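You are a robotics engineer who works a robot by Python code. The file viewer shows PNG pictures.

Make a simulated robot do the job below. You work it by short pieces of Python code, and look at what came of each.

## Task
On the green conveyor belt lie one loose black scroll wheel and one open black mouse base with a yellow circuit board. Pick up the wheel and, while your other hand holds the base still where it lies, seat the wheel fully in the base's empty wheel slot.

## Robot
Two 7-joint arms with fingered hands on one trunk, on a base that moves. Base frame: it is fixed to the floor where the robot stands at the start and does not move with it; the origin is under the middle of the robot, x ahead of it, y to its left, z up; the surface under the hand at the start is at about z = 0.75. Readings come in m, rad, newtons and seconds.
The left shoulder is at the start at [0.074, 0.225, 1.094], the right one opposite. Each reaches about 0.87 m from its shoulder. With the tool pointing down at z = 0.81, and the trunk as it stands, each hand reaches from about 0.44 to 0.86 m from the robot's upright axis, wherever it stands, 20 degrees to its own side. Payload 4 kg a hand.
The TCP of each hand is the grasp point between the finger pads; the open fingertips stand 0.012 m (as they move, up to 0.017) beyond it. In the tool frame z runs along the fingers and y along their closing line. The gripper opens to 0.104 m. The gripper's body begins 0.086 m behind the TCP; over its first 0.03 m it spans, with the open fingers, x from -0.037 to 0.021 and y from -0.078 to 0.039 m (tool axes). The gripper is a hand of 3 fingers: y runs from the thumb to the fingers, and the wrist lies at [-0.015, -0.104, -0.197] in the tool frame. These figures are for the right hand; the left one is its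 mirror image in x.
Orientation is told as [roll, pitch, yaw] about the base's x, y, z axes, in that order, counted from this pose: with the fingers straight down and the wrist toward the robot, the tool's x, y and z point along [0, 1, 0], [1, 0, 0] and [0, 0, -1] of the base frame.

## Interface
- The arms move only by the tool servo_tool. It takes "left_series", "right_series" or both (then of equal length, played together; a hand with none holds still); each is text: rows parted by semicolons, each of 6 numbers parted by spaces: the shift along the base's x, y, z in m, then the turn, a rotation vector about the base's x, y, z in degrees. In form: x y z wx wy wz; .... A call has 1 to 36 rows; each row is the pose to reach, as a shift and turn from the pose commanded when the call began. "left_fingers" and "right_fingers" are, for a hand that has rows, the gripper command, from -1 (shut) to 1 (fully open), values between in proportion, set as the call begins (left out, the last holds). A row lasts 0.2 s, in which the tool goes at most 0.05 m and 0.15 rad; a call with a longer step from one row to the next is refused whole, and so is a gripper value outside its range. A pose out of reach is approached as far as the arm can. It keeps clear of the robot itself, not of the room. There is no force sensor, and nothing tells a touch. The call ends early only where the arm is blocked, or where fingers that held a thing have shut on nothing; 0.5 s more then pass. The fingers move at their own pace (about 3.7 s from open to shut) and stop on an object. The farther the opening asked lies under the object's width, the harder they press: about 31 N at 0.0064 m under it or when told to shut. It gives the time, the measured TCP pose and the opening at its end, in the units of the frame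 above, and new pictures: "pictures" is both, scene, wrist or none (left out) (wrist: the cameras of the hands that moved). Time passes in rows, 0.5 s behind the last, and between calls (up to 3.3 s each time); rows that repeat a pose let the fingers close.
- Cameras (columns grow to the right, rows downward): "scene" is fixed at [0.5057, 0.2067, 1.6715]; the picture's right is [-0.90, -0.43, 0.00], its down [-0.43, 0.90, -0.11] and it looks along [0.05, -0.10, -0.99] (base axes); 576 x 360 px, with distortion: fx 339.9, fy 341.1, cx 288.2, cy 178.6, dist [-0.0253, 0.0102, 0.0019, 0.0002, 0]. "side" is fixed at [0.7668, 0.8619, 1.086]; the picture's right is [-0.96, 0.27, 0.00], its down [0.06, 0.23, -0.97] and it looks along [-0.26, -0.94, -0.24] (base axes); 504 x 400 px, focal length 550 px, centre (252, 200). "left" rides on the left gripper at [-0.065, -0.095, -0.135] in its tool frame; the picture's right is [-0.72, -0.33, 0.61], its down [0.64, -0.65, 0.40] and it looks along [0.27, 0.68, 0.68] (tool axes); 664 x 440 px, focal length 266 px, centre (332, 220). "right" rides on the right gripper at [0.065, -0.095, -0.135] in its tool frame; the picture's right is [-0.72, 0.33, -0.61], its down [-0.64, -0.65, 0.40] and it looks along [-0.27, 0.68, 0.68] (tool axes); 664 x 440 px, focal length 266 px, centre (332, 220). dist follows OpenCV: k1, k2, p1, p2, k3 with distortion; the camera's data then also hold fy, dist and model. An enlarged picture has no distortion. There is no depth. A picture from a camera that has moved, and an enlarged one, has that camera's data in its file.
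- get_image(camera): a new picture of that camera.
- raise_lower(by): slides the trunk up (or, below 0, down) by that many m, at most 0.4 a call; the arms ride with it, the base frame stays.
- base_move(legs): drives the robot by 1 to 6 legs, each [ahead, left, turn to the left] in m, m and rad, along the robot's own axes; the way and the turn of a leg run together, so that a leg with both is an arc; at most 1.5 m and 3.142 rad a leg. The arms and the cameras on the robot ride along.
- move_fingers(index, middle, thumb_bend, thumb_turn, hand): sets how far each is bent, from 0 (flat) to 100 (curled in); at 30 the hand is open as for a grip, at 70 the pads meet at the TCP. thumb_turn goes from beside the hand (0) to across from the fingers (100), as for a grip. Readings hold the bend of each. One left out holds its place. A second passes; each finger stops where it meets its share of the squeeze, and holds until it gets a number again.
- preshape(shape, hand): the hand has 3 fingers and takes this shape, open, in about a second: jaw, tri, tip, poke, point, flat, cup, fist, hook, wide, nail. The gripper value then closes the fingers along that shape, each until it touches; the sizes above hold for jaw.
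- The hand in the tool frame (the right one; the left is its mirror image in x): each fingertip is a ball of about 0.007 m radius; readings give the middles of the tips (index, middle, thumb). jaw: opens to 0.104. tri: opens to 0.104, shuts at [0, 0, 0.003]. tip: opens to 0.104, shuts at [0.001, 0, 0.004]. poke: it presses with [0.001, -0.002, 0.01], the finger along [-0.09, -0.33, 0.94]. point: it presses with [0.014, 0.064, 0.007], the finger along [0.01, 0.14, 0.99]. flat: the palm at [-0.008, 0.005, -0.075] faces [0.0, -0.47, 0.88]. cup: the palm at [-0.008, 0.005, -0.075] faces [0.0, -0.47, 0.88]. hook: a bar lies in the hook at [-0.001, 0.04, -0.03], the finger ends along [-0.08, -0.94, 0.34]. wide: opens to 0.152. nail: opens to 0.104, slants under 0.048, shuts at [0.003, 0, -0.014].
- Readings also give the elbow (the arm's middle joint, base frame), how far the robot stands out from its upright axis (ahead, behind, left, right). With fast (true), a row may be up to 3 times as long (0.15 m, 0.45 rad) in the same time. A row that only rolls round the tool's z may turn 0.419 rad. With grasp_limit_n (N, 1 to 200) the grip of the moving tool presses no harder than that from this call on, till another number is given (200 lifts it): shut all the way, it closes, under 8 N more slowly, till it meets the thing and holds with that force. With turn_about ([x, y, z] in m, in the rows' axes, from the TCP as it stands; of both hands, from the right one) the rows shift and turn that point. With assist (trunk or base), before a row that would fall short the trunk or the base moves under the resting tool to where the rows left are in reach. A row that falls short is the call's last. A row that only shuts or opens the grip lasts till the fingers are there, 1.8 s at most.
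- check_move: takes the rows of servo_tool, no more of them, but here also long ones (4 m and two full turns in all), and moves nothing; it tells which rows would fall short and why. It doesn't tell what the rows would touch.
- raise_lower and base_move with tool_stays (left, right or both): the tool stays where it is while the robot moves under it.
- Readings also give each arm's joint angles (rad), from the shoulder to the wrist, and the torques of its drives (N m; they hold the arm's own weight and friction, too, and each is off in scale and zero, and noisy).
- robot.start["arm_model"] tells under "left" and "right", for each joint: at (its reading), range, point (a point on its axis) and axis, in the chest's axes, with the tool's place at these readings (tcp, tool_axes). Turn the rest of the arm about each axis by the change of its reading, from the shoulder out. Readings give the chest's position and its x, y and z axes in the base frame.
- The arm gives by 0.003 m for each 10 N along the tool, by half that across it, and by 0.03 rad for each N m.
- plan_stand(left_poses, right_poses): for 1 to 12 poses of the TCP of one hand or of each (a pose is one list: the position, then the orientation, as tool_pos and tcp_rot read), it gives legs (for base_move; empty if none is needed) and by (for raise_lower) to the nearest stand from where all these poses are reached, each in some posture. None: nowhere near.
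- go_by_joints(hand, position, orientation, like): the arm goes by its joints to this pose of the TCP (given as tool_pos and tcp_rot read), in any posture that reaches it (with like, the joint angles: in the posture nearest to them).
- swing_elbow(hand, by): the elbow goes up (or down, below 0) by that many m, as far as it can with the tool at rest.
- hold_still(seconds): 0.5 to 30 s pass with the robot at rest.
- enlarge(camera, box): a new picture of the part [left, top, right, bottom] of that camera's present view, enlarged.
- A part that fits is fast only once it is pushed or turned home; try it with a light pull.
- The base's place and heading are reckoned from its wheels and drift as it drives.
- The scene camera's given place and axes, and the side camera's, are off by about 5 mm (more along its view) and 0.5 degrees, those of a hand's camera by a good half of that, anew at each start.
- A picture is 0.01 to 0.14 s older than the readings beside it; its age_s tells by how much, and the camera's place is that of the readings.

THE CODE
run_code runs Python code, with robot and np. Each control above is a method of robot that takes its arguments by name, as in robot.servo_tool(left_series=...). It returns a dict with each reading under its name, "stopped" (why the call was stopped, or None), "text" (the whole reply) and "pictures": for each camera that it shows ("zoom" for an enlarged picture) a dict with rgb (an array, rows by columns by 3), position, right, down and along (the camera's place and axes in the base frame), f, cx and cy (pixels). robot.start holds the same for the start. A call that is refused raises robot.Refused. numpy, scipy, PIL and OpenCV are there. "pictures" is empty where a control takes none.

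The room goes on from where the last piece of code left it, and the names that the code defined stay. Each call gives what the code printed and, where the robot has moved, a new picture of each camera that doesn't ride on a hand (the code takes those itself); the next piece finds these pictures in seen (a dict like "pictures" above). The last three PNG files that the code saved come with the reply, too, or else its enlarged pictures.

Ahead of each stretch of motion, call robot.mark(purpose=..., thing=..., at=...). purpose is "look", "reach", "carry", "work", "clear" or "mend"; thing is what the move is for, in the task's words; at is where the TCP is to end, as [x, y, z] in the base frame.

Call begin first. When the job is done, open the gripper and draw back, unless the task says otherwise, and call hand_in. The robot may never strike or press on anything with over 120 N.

Request:
begin()

```text
The code runs in /workdir/runs/start0.
clock: 0.0
left_tool_pos: [0.4672, 0.3907, 1.0062]
left_tcp_rot: [0.002, -0.001, 0.0]
left_grip_width: 0.1033
left_shape: jaw
left_bend: [30.0, 30.0, 30.0, 97.0]
left_fingertips: [[-0.0067, 0.0577, 0.0031], [0.0114, 0.0584, 0.0036], [0.0005, -0.0583, 0.0023]]
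left_joint angles: [0.192, 1.196, 0.41, 2.138, 1.22, -1.691, 0.438]
left_joint torques: [8.04, 13.5, 6.2, 1.0, -0.26, 0.73, -0.12]
left_elbow: [0.1367, 0.5234, 0.9995]
right_tool_pos: [0.5968, -0.0922, 1.0182]
right_tcp_rot: [0.0, 0.001, 0.001]
right_grip_width: 0.1036
right_shape: jaw
right_bend: [30.0, 30.0, 30.0, 97.0]
right_fingertips: [[0.0053, 0.0586, 0.0033], [-0.0108, 0.0588, 0.0039], [0.0002, -0.0584, 0.0024]]
right_joint angles: [1.391, 0.888, -0.92, 1.861, -2.077, 1.625, -1.984]
right_joint torques: [17.8, 6.3, 8.65, -0.53, -0.68, -0.12, 0.2]
right_elbow: [0.3685, -0.3819, 1.1256]
trunk travel left (down, up): [-0.508, 0.432]
robot x, y, heading: [-0.0023, 0.001, -0.0]
stands out: [0.672, 0.339, 0.593, 0.459]
chest position: [0.0026, -0.0097, 1.0919]
chest axes: [[1.0, 0.0, -0.0028], [0.0, 1.0, 0.0079], [0.0028, -0.0079, 1.0]]
at 0 s; pictures: scene, side
```

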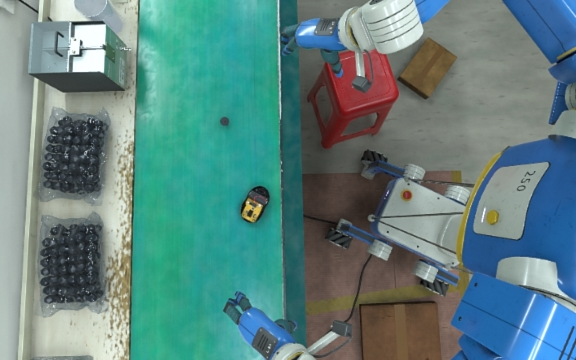

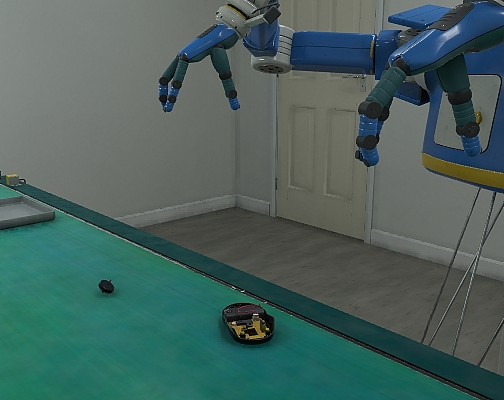

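```python
from PIL import Image
import cv2
print(robot.start.keys())
print({k:v for k,v in robot.start['pictures']['scene'].items() if k!='rgb'})
def save(p,name,s=1):
    im=Image.fromarray(p['rgb'] if isinstance(p,dict) else p)
    if s!=1: im=im.resize((int(im.width*s),int(im.height*s)),Image.LANCZOS)
    im.save(name)
def info(p): return {k:v for k,v in p.items() if k!='rgb'}
zs_m=robot.enlarge(camera='scene',box=[225,175,285,235])['pictures']['zoom']
zs_w=robot.enlarge(camera='scene',box=[205,101,245,141])['pictures']['zoom']
zd_m=robot.enlarge(camera='side',box=[208,290,288,354])['pictures']['zoom']
zd_w=robot.enlarge(camera='side',box=[86,270,126,302])['pictures']['zoom']
for p in (zs_m,zs_w,zd_m,zd_w): print(p['rgb'].shape,info(p))
save(zs_m,'a.png',2);save(zs_w,'b.png',2);save(zd_m,'c.png',2);
```

```text
dict_keys(['stopped', 'text', 'clock', 'left_tool_pos', 'left_tcp_rot', 'left_grip_width', 'left_shape', 'left_bend', 'left_fingertips', 'left_joint angles', 'left_joint torques', 'left_elbow', 'right_tool_pos', 'right_tcp_rot', 'right_grip_width', 'right_shape', 'right_bend', 'right_fingertips', 'right_joint angles', 'right_joint torques', 'right_elbow', 'trunk travel left (down, up)', 'robot x, y, heading', 'stands out', 'chest position', 'chest axes', 'pictures', 'arm_model'])
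{'position': array([0.5057, 0.2067, 1.6715]), 'right': array([-0.9024, -0.4308,  0.    ]), 'down': array([-0.4284,  0.8974, -0.1059]), 'along': array([ 0.0456, -0.0955, -0.9944]), 'f': 339.9, 'cx': 288.2, 'cy': 178.6, 'fy': 341.1, 'dist': array([-0.0253,  0.0102,  0.0019,  0.0002,  0.    ]), 'model': 'radial', 'age_s': 0.023}
(358, 576, 3) {'position': array([0.5057, 0.2067, 1.6715]), 'right': array([-0.9024, -0.4308,  0.    ]), 'down': array([-0.4284,  0.8974, -0.1059]), 'along': array([ 0.0456, -0.0955, -0.9944]), 'f': 2036.2, 'cx': 486.9, 'cy': 21.4, 'age_s': 0.023}
(358, 576, 3) {'position': array([0.5057, 0.2067, 1.6715]), 'right': array([-0.9024, -0.4308,  0.    ]), 'down': array([-0.4284,  0.8974, -0.1059]), 'along': array([ 0.0456, -0.0955, -0.9944]), 'f': 3029.5, 'cx': 852.8, 'cy': 692.7, 'age_s': 0.023}
(400, 504, 3) {'position': array([0.7668, 0.8619, 1.086 ]), 'right': array([-0.9633,  0.2683,  0.    ]), 'down': array([ 0.0645,  0.2314, -0.9707]), 'along': array([-0.2604, -0.9351, -0.2403]), 'f': 3434.3, 'cx': 277.0, 'cy': -562.5, 'age_s': 0.039}
(400, 504, 3) {'position': array([0.7668, 0.8619, 1.086 ]), 'right': array([-0.9633,  0.2683,  0.    ]), 'down': array([ 0.0645,  0.2314, -0.9707]), 'along': array([-0.2604, -0.9351, -0.2403]), 'f': 6868.7, 'cx': 2077.0, 'cy': -875.0, 'age_s': 0.039}
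at 0 s; pictures: a.png, b.png, c.png
```

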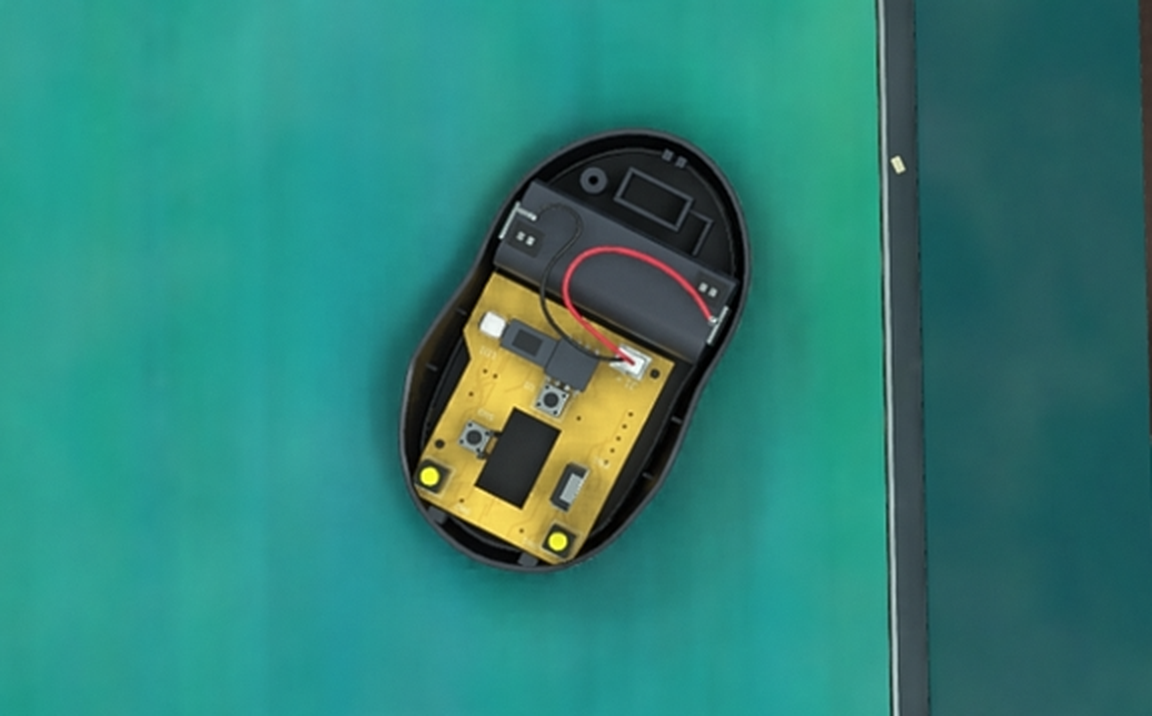

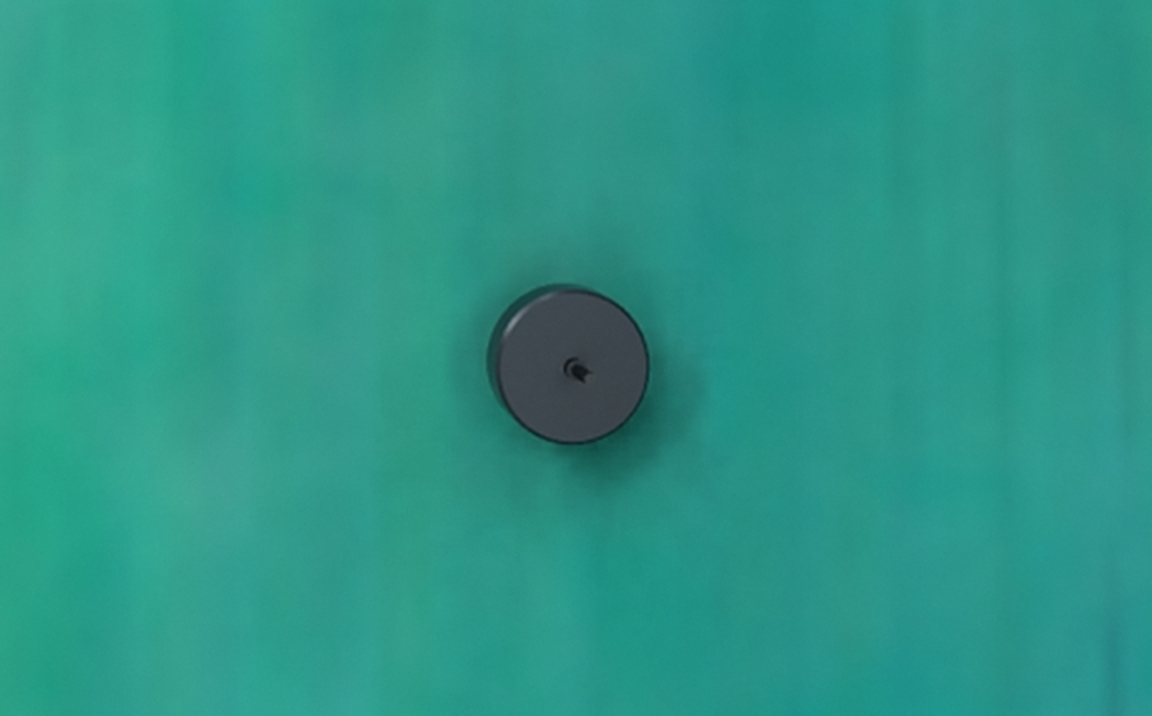

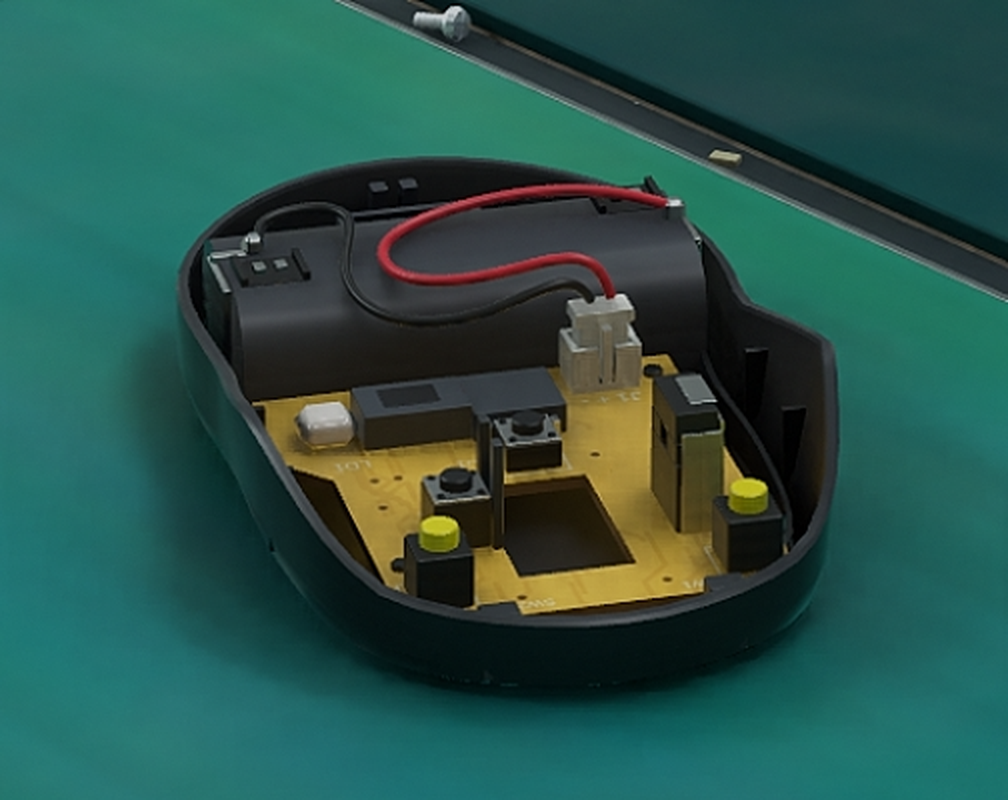

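```python
save(zd_w,'a.png',2)
zd_s=robot.enlarge(camera='side',box=[238,314,272,342])['pictures']['zoom']
zs_s=robot.enlarge(camera='scene',box=[240,203,260,223])['pictures']['zoom']
for p in (zd_s,zs_s): print(p['rgb'].shape,info(p))
def gam(p,g=0.6): return (255*(p['rgb']/255.)**g).astype(np.uint8)
save(gam(zd_w),'a.png',2);save(gam(zd_s),'b.png',2);save(gam(zs_s),'c.png',2)
```

```text
(400, 504, 3) {'position': array([0.7668, 0.8619, 1.086 ]), 'right': array([-0.9633,  0.2683,  0.    ]), 'down': array([ 0.0645,  0.2314, -0.9707]), 'along': array([-0.2604, -0.9351, -0.2403]), 'f': 7849.9, 'cx': 209.1, 'cy': -1628.6, 'age_s': 0.039}
(358, 576, 3) {'position': array([0.5057, 0.2067, 1.6715]), 'right': array([-0.9024, -0.4308,  0.    ]), 'down': array([-0.4284,  0.8974, -0.1059]), 'along': array([ 0.0456, -0.0955, -0.9944]), 'f': 5323.4, 'cx': 886.3, 'cy': -357.2, 'age_s': 0.023}
at 0 s; pictures: a.png, b.png, c.png
```

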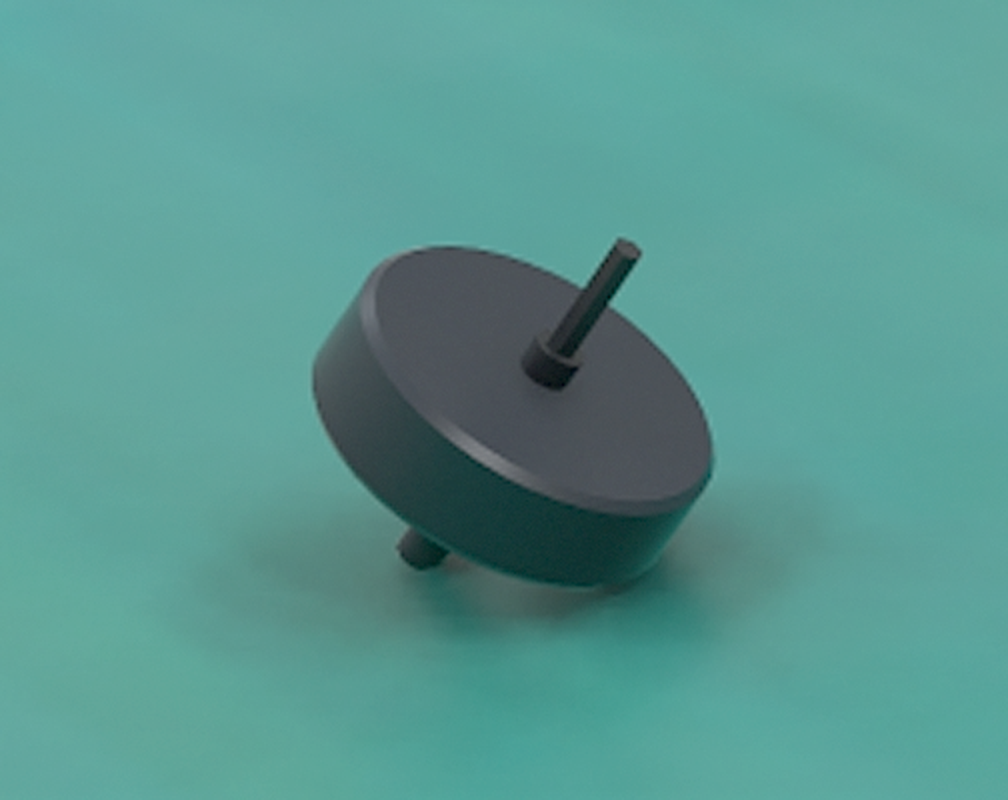

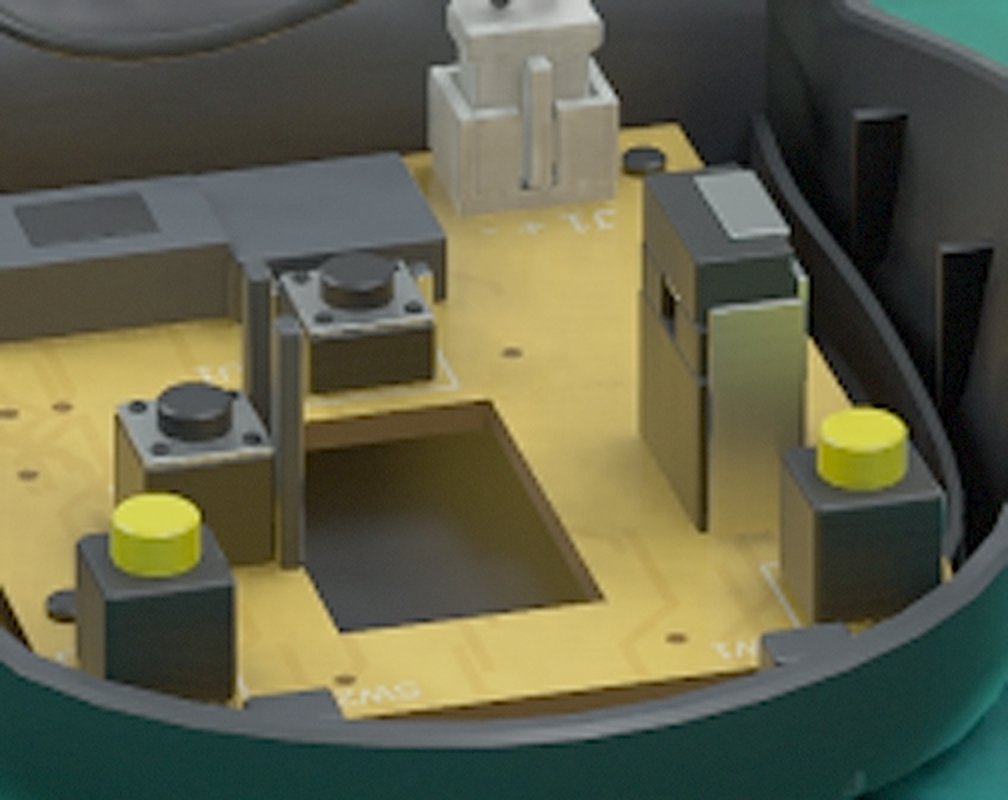

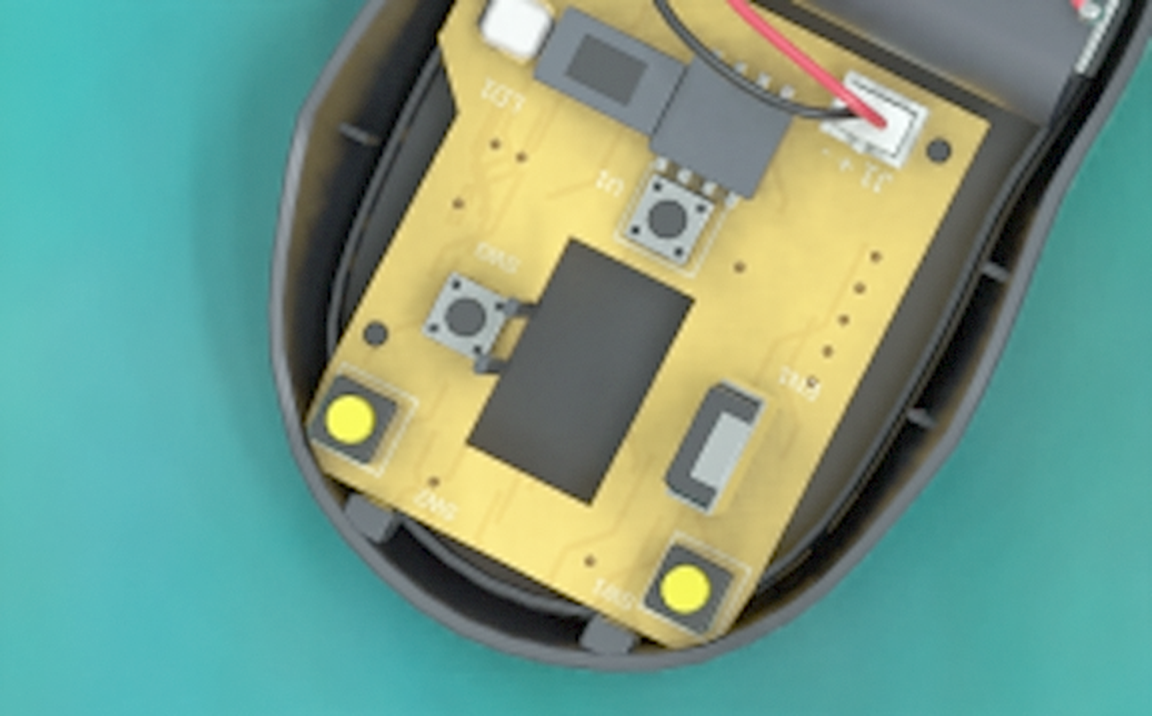

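```python
np.set_printoptions(precision=4,suppress=True,linewidth=160)
def ray(p,u,v,s=1):
    u=(u+0.5)/s-0.5; v=(v+0.5)/s-0.5
    d=p['along']+p['right']*(u-p['cx'])/p['f']+p['down']*(v-p['cy'])/p.get('fy',p['f'])
    return np.array(p['position']),d/np.linalg.norm(d)
def proj(p,X,s=1):
    d=np.atleast_2d(X)-p['position']; z=d@p['along']
    uv=np.stack([p['cx']+p['f']*(d@p['right'])/z,p['cy']+p.get('fy',p['f'])*(d@p['down'])/z],-1)
    return (uv+0.5)*s-0.5
def tri(*rays):
    A=np.zeros((3,3));b=np.zeros(3)
    for o,d in rays:
        M=np.eye(3)-np.outer(d,d);A+=M;b+=M@o
    X=np.linalg.solve(A,b)
    return X,[np.linalg.norm(np.cross(X-o,d)) for o,d in rays]
def onz(r,z):
    o,d=r; return o+d*(z-o[2])/d[2]
F={'btnL':((350,418),(156,514)),'btnR':((685,588),(863,428)),'sw3':((465,317),(195,401)),'sw4':((667,219),(357,271)),
'cutFL':((467,441),(341,632)),'cutFR':((590,505),(604,600)),'cutBR':((695,300),(492,400)),'via1':((590,561),(677,638)),'via2':((433,482),(345,680)),'via3':((740,267),(512,352)),
'postF':((483,366),(287,320)),'postB':((512,307),(256,264)),'peg':((938,149),(644,157))}
P={}
for k,(a,b) in F.items():
    P[k],e=tri(ray(zs_s,*a,2),ray(zd_s,*b,2)); print(k,P[k],np.round(e,4))
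for k,(a,b) in {'tip':((586,376),(628,249)),'face':((573,367),(545,372))}.items():
    P[k],e=tri(ray(zs_w,*a,2),ray(zd_w,*b,2)); print(k,P[k],np.round(e,4))
ax=P['tip']-P['face'];print(np.linalg.norm(ax),ax/np.linalg.norm(ax))
print(robot.start['arm_model'])
L0=robot.get_image(camera='left')['pictures']['left'];R0=robot.get_image(camera='right')['pictures']['right']
save(L0,'a.png',1.5);save(R0,'b.png',1.5)
print(info(L0),info(R0))
```

```text
btnL [0.6128 0.2592 0.7637] [0.0019 0.0019]
btnR [0.5809 0.2598 0.7637] [0.0019 0.0019]
sw3 [0.6079 0.2474 0.7626] [0.0019 0.0019]
sw4 [0.5964 0.2326 0.7602] [0.0019 0.0019]
cutFL [0.6039 0.2571 0.7557] [0.0019 0.0019]
cutFR [0.592  0.2574 0.7558] [0.0019 0.0019]
cutBR [0.5916 0.2379 0.7557] [0.0019 0.0019]
via1 [0.5899 0.2617 0.7558] [0.0019 0.0019]
via2 [0.6049 0.2614 0.7558] [0.0019 0.0019]
via3 [0.5894 0.2337 0.7557] [0.0018 0.0018]
postF [0.6043 0.2502 0.7673] [0.0018 0.0018]
postB [0.6043 0.2447 0.7674] [0.0018 0.0018]
peg [0.5784 0.2174 0.7562] [0.0019 0.0019]
tip [0.7657 0.0542 0.7692] [0.0021 0.0021]
face [0.7708 0.0524 0.7609] [0.0019 0.0019]
0.009834001506197234 [-0.5174  0.1875  0.8349]
{'left': {'at': [0.19234, 1.19555, 0.4098, 2.13803, 1.22086, -1.6907, 0.43878], 'range': [[-1.15192, 2.96706], [-0.40143, 2.56563], [-2.56563, 2.56563], [0.03491, 2.51327], [-2.86234, 2.86234], [-2.00713, 2.00713], [-3.00197, 3.00197]], 'point': [[0.0669, 0.1637, -0.0016], [0.0709, 0.2336, -0.0018], [0.0825, 0.3223, -0.0366], [0.1346, 0.5323, -0.1018], [0.2171, 0.5151, -0.0363], [0.357, 0.4254, 0.1042], [0.3903, 0.4248, 0.0604]], 'axis': [[0.0008, -0.9577, -0.2879], [0.9811, -0.055, 0.1858], [-0.1205, -0.9241, 0.3626], [0.5301, -0.3687, -0.7636], [-0.6432, 0.412, -0.6454], [-0.3373, -0.9092, -0.2442], [-0.6056, 0.0109, 0.7957]], 'slides':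 [False, False, False, False, False, False, False], 'tcp': [0.4624, 0.4076, -0.0923], 'tool_axes': [[-0.0008, 0.9999, -0.0143], [1.0, 0.0009, 0.0048], [0.0048, -0.0143, -0.9999]]}, 'right': {'at': [1.39068, 0.8882, -0.92049, 1.86017, -2.07781, 1.62543, -1.98426], 'range': [[-1.15192, 2.96706], [-0.40143, 2.56563], [-2.56563, 2.56563], [0.03491, 2.51327], [-2.86234, 2.86234], [-2.00713, 2.00713], [-3.00197, 3.00197]], 'point': [[0.0669, -0.1463, 0.0008], [0.0872, -0.2112, 0.0176], [0.1658, -0.2663, 0.0204], [0.3654, -0.3712, 0.0355], [0.4229, -0.2869, 0.0668], [0.4851, -0.087, 0.1261], [0.5184, -0.0877, 0.0824]], 'axis': [[-0.0009, -0.953, 0.3031], [-0.1766, -0.2982, -0.938], [0.8184, -0.574, 0.0284], [-0.1906, -0.2244, 0.9557], [0.2861, 0.9186, 0.2728], [-0.7284, 0.3934, -0.5609], [0.606, -0.012, -0.7954]], 'slides': [False, False, False, False, False, False, False], 'tcp': [0.5906, -0.0749, -0.0708], 'tool_axes': [[0.0001, 0.9999, -0.0151], [1.0, 0.0, 0.0052], [0.0052, -0.0151, -0.9999]]}}
{'position': array([0.3725, 0.3254, 1.1402]), 'right': array([-0.3258, -0.7181, -0.615 ]), 'down': array([-0.6541,  0.6408, -0.4019]), 'along': array([ 0.6827,  0.2714, -0.6784]), 'f': 265.5, 'cx': 332.0, 'cy': 220.0, 'age_s': 0.035} {'position': array([ 0.5023, -0.0265,  1.1537]), 'right': array([ 0.3258, -0.7208,  0.6119]), 'down': array([-0.6533, -0.6395, -0.4055]), 'along': array([ 0.6835, -0.2676, -0.6792]), 'f': 265.5, 'cx': 332.0, 'cy': 220.0, 'age_s': 0.037}
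at 0 s; pictures: a.png, b.png
```

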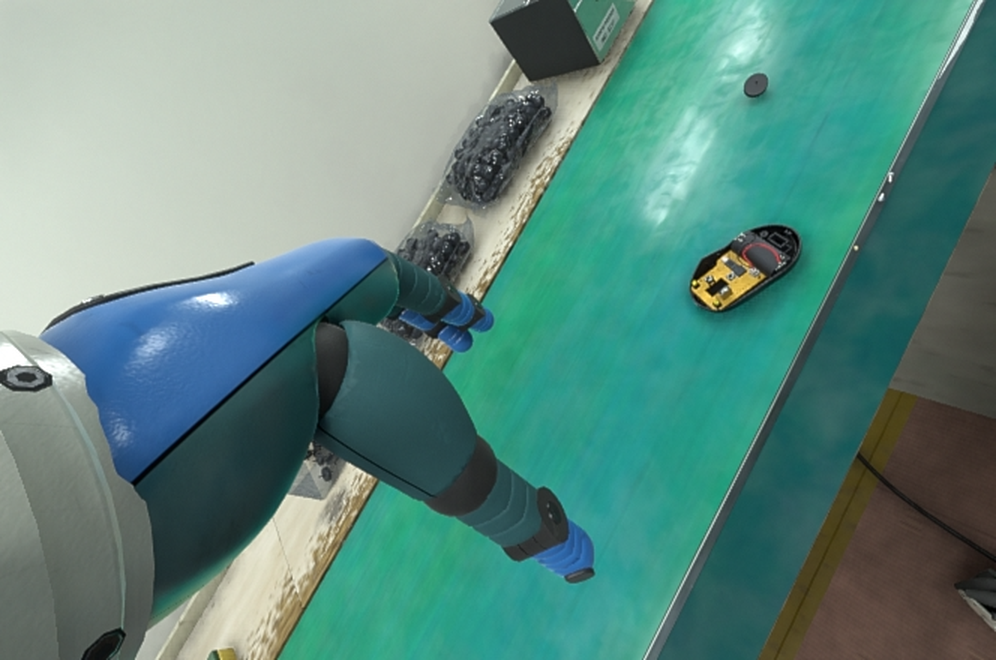

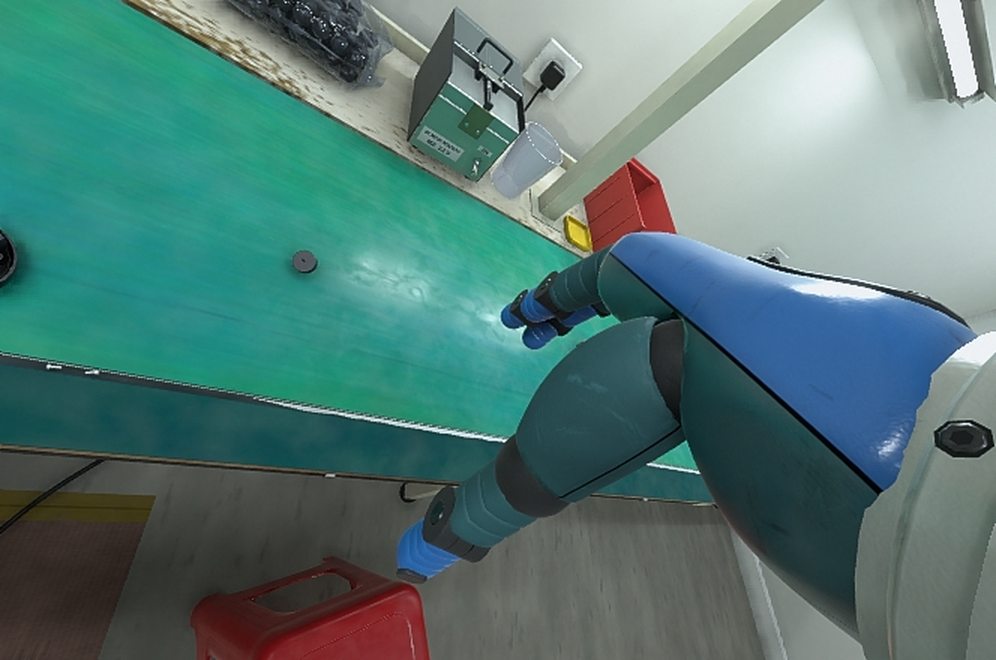

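```python
def zoom(cam,box): return robot.enlarge(camera=cam,box=[int(round(b)) for b in box])['pictures']['zoom']
zfloor=zoom('scene',[280,30,480,300])
save(zfloor,'a.png',2);print(info(zfloor))
zh=zoom('side',[340,0,504,180]);save(gam(zh,.8),'b.png',2)
zh2=zoom('side',[150,0,300,120]);save(gam(zh2,.8),'c.png',2)
```

```text
{'position': array([0.5057, 0.2067, 1.6715]), 'right': array([-0.9024, -0.4308,  0.    ]), 'down': array([-0.4284,  0.8974, -0.1059]), 'along': array([ 0.0456, -0.0955, -0.9944]), 'f': 448.2, 'cx': 188.0, 'cy': 198.0, 'age_s': 0.023}
at 0 s; pictures: a.png, b.png, c.png
```

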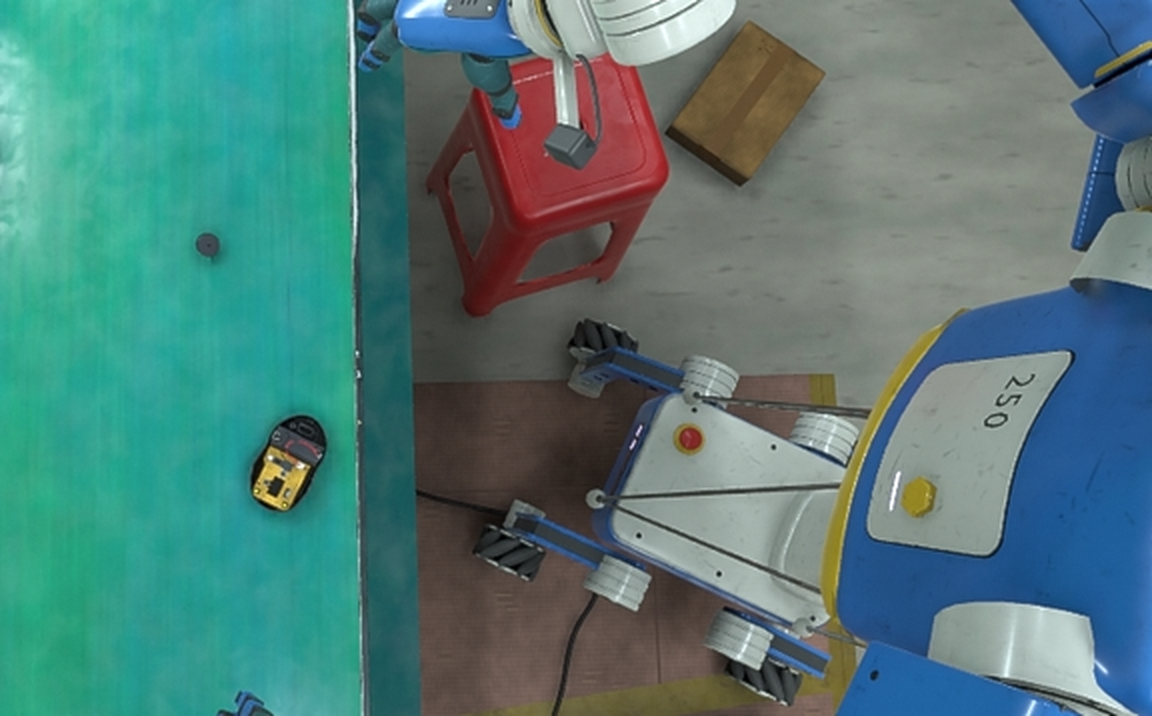

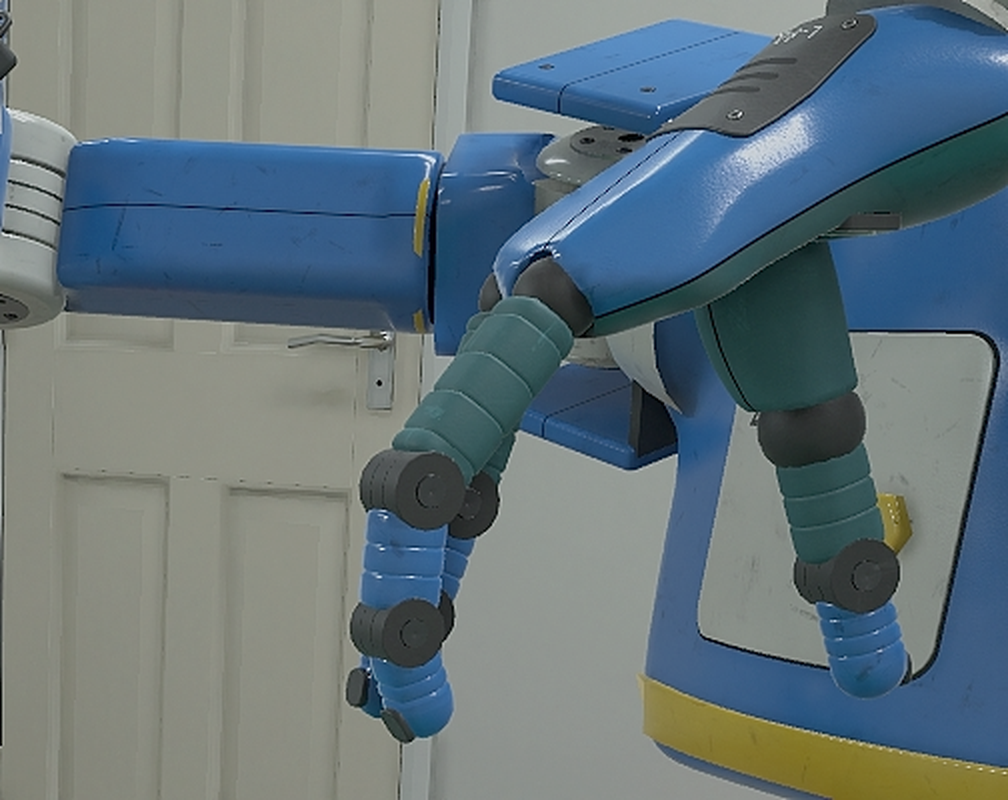

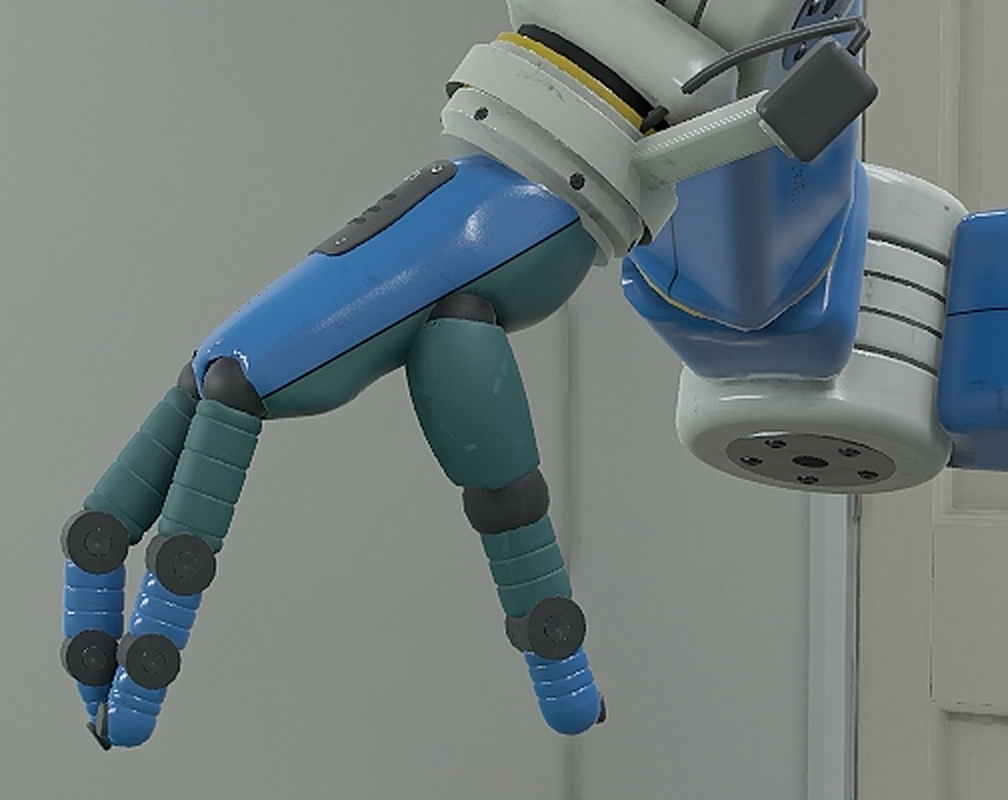

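```python
def zat(cam,p,X,w):
    u,v=proj(p,X)[0]; H,W=p['rgb'].shape[:2]; h=w*H/W
    return zoom(cam,[max(0,u-w/2),max(0,v-h/2),min(W,u+w/2),min(H,v+h/2)])
zl_m=zat('left',L0,[0.597,0.222,0.757],100)
zl_w=zat('left',L0,P['face'],50)
zr_w=zat('right',R0,P['face'],50)
save(gam(zl_m,.7),'a.png',2);save(gam(zl_w,.7),'b.png',2);save(gam(zr_w,.7),'c.png',2)
```

```text
at 0 s; pictures: a.png, b.png, c.png
```

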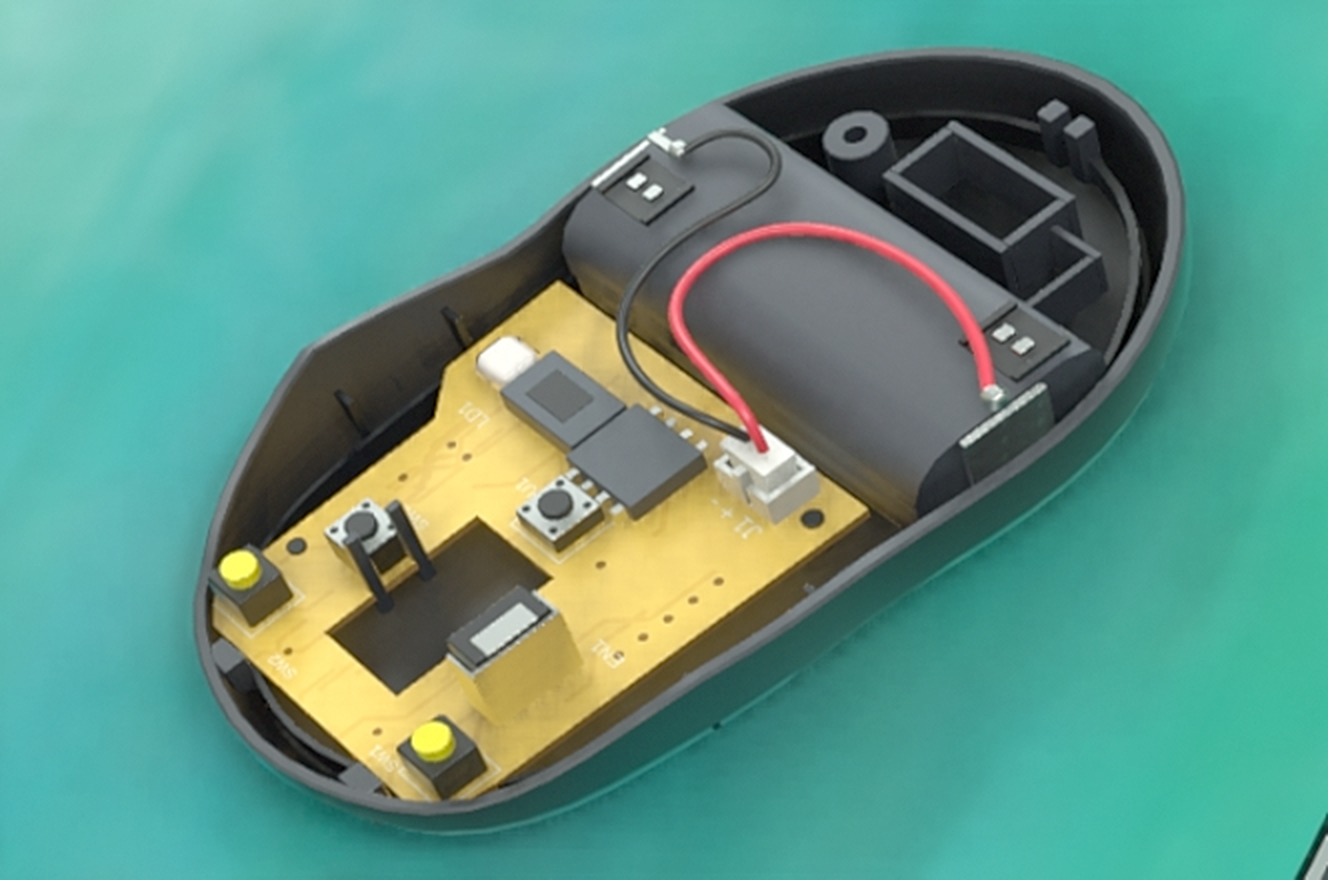

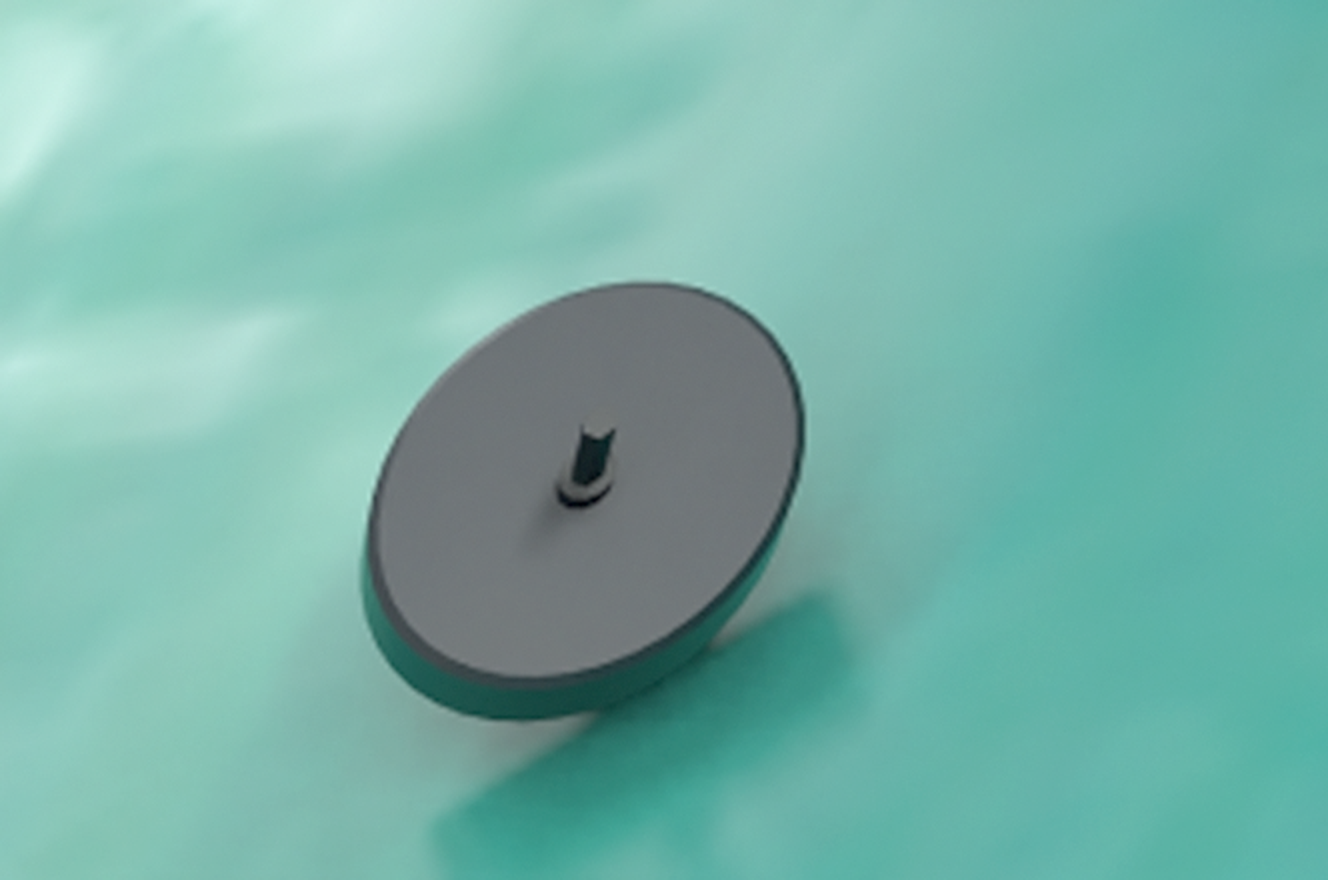

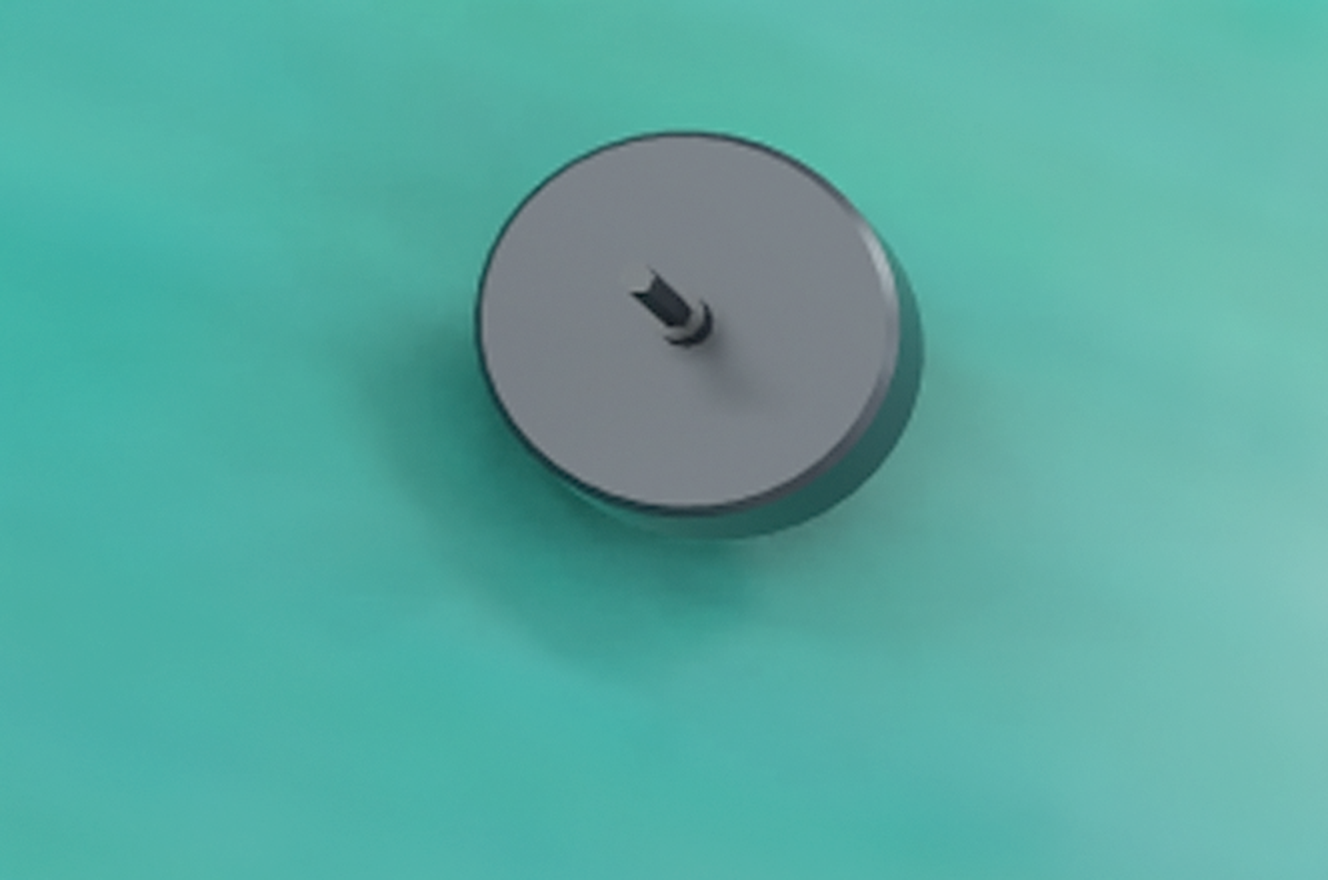

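```python
from scipy.spatial.transform import Rotation as Rot, Slerp
from scipy.optimize import least_squares
for k,(u,v,z) in {'stool1':(478,316,0),'stool2':(605,283,0),'stool3':(428,190,0),'whFR_out_front':(580,320,.05),'whFR_front':(568,345,.05),'whFL_front':(474,548,.05),'whFL_out':(530,582,.05),'edge1':(406,100,.75),'edge2':(420,700,.75),'rodfoot':(596,497,.3),'torso':(835,520,.9),'box':(740,185,0),'box2':(668,132,.05)}.items():
    print(k,onz(ray(zfloor,u,v,2),z))
# encoder
F2={'encFi':((666,487),(697,266)),'encBi':((719,383),(644,176)),'plate1':((690,475),(729,238)),'plate2':((714,488),(788,234)),'plate3':((748,421),(753,171)),'plate4':((724,409),(694,176))}
for k,(a,b) in F2.items():
    P[k],e=tri(ray(zs_s,*a,2),ray(zd_s,*b,2)); print(k,P[k],np.round(e,4))
AM=robot.start['arm_model']
def fk(hand,q):
    m=AM[hand];R=np.eye(3);t=np.zeros(3);pts=[]
    for i in range(7):
        p=np.array(m['point'][i]);a=np.array(m['axis'][i]);a=a/np.linalg.norm(a)
        pts.append(R@p+t)
        Ri=Rot.from_rotvec(a*(q[i]-m['at'][i])).as_matrix()
        t=R@(p-Ri@p)+t;R=R@Ri
    return R@np.array(m['tcp'])+t,R@np.array(m['tool_axes']).T,np.array(pts)
R00=np.array([[0,1,0],[1,0,0],[0,0,-1.]]).T
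def rpy2R(r): return Rot.from_euler('xyz',r).as_matrix()@R00
def R2rpy(R): return Rot.from_matrix(R@R00.T).as_euler('xyz')
s=robot.start
Cp=np.array(s['chest position']);CR=np.array(s['chest axes']).T
for h in('left','right'):
    p,R,pts=fk(h,s[h+'_joint angles']);print(Cp+CR@p,R2rpy(CR@R),s[h+'_tool_pos'])
zhole=zoom('side',[255,318,267,330]);print(info(zhole))
acc=np.mean([zoom('side',[255,318,267,330])['rgb'] for i in range(4)],0)
save((255*(acc/255)**.5).astype(np.uint8),'a.png',2)
```

```text
stool1 [ 0.475  -0.1749  0.    ]
stool2 [ 0.2839 -0.3367  0.    ]
stool3 [ 0.665  -0.3567  0.    ]
whFR_out_front [ 0.3038 -0.2374  0.05  ]
whFR_front [ 0.3046 -0.1856  0.05  ]
whFL_front [0.3055 0.2216 0.05  ]
whFL_out [0.1905 0.2329 0.05  ]
edge1 [ 0.6571 -0.1838  0.75  ]
edge2 [0.3776 0.3743 0.75  ]
rodfoot [0.2012 0.0699 0.3   ]
torso [0.1425 0.0597 0.9   ]
box [ 0.1277 -0.6243  0.    ]
box2 [ 0.3012 -0.6357  0.05  ]
encFi [0.586  0.2525 0.7686] [0.0016 0.0016]
encBi [0.5857 0.2428 0.7683] [0.0017 0.0017]
plate1 [0.5843 0.2508 0.7689] [0.0018 0.0018]
plate2 [0.5818 0.251  0.7689] [0.002 0.002]
plate3 [0.5816 0.2447 0.7689] [0.0021 0.0021]
plate4 [0.5841 0.2446 0.7689] [0.0019 0.0019]
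[0.4647 0.399  1.0015] [-0.0049 -0.002   0.0011] [0.4672, 0.3907, 1.0062]
[ 0.5927 -0.0835  1.0191] [-0.0062 -0.0026  0.0013] [0.5968, -0.0922, 1.0182]
{'position': array([0.7668, 0.8619, 1.086 ]), 'right': array([-0.9633,  0.2683,  0.    ]), 'down': array([ 0.0645,  0.2314, -0.9707]), 'along': array([-0.2604, -0.9351, -0.2403]), 'f': 8791.9, 'cx': 108.0, 'cy': -1784.0, 'age_s': 0.039}
at 0 s; pictures: a.png
```

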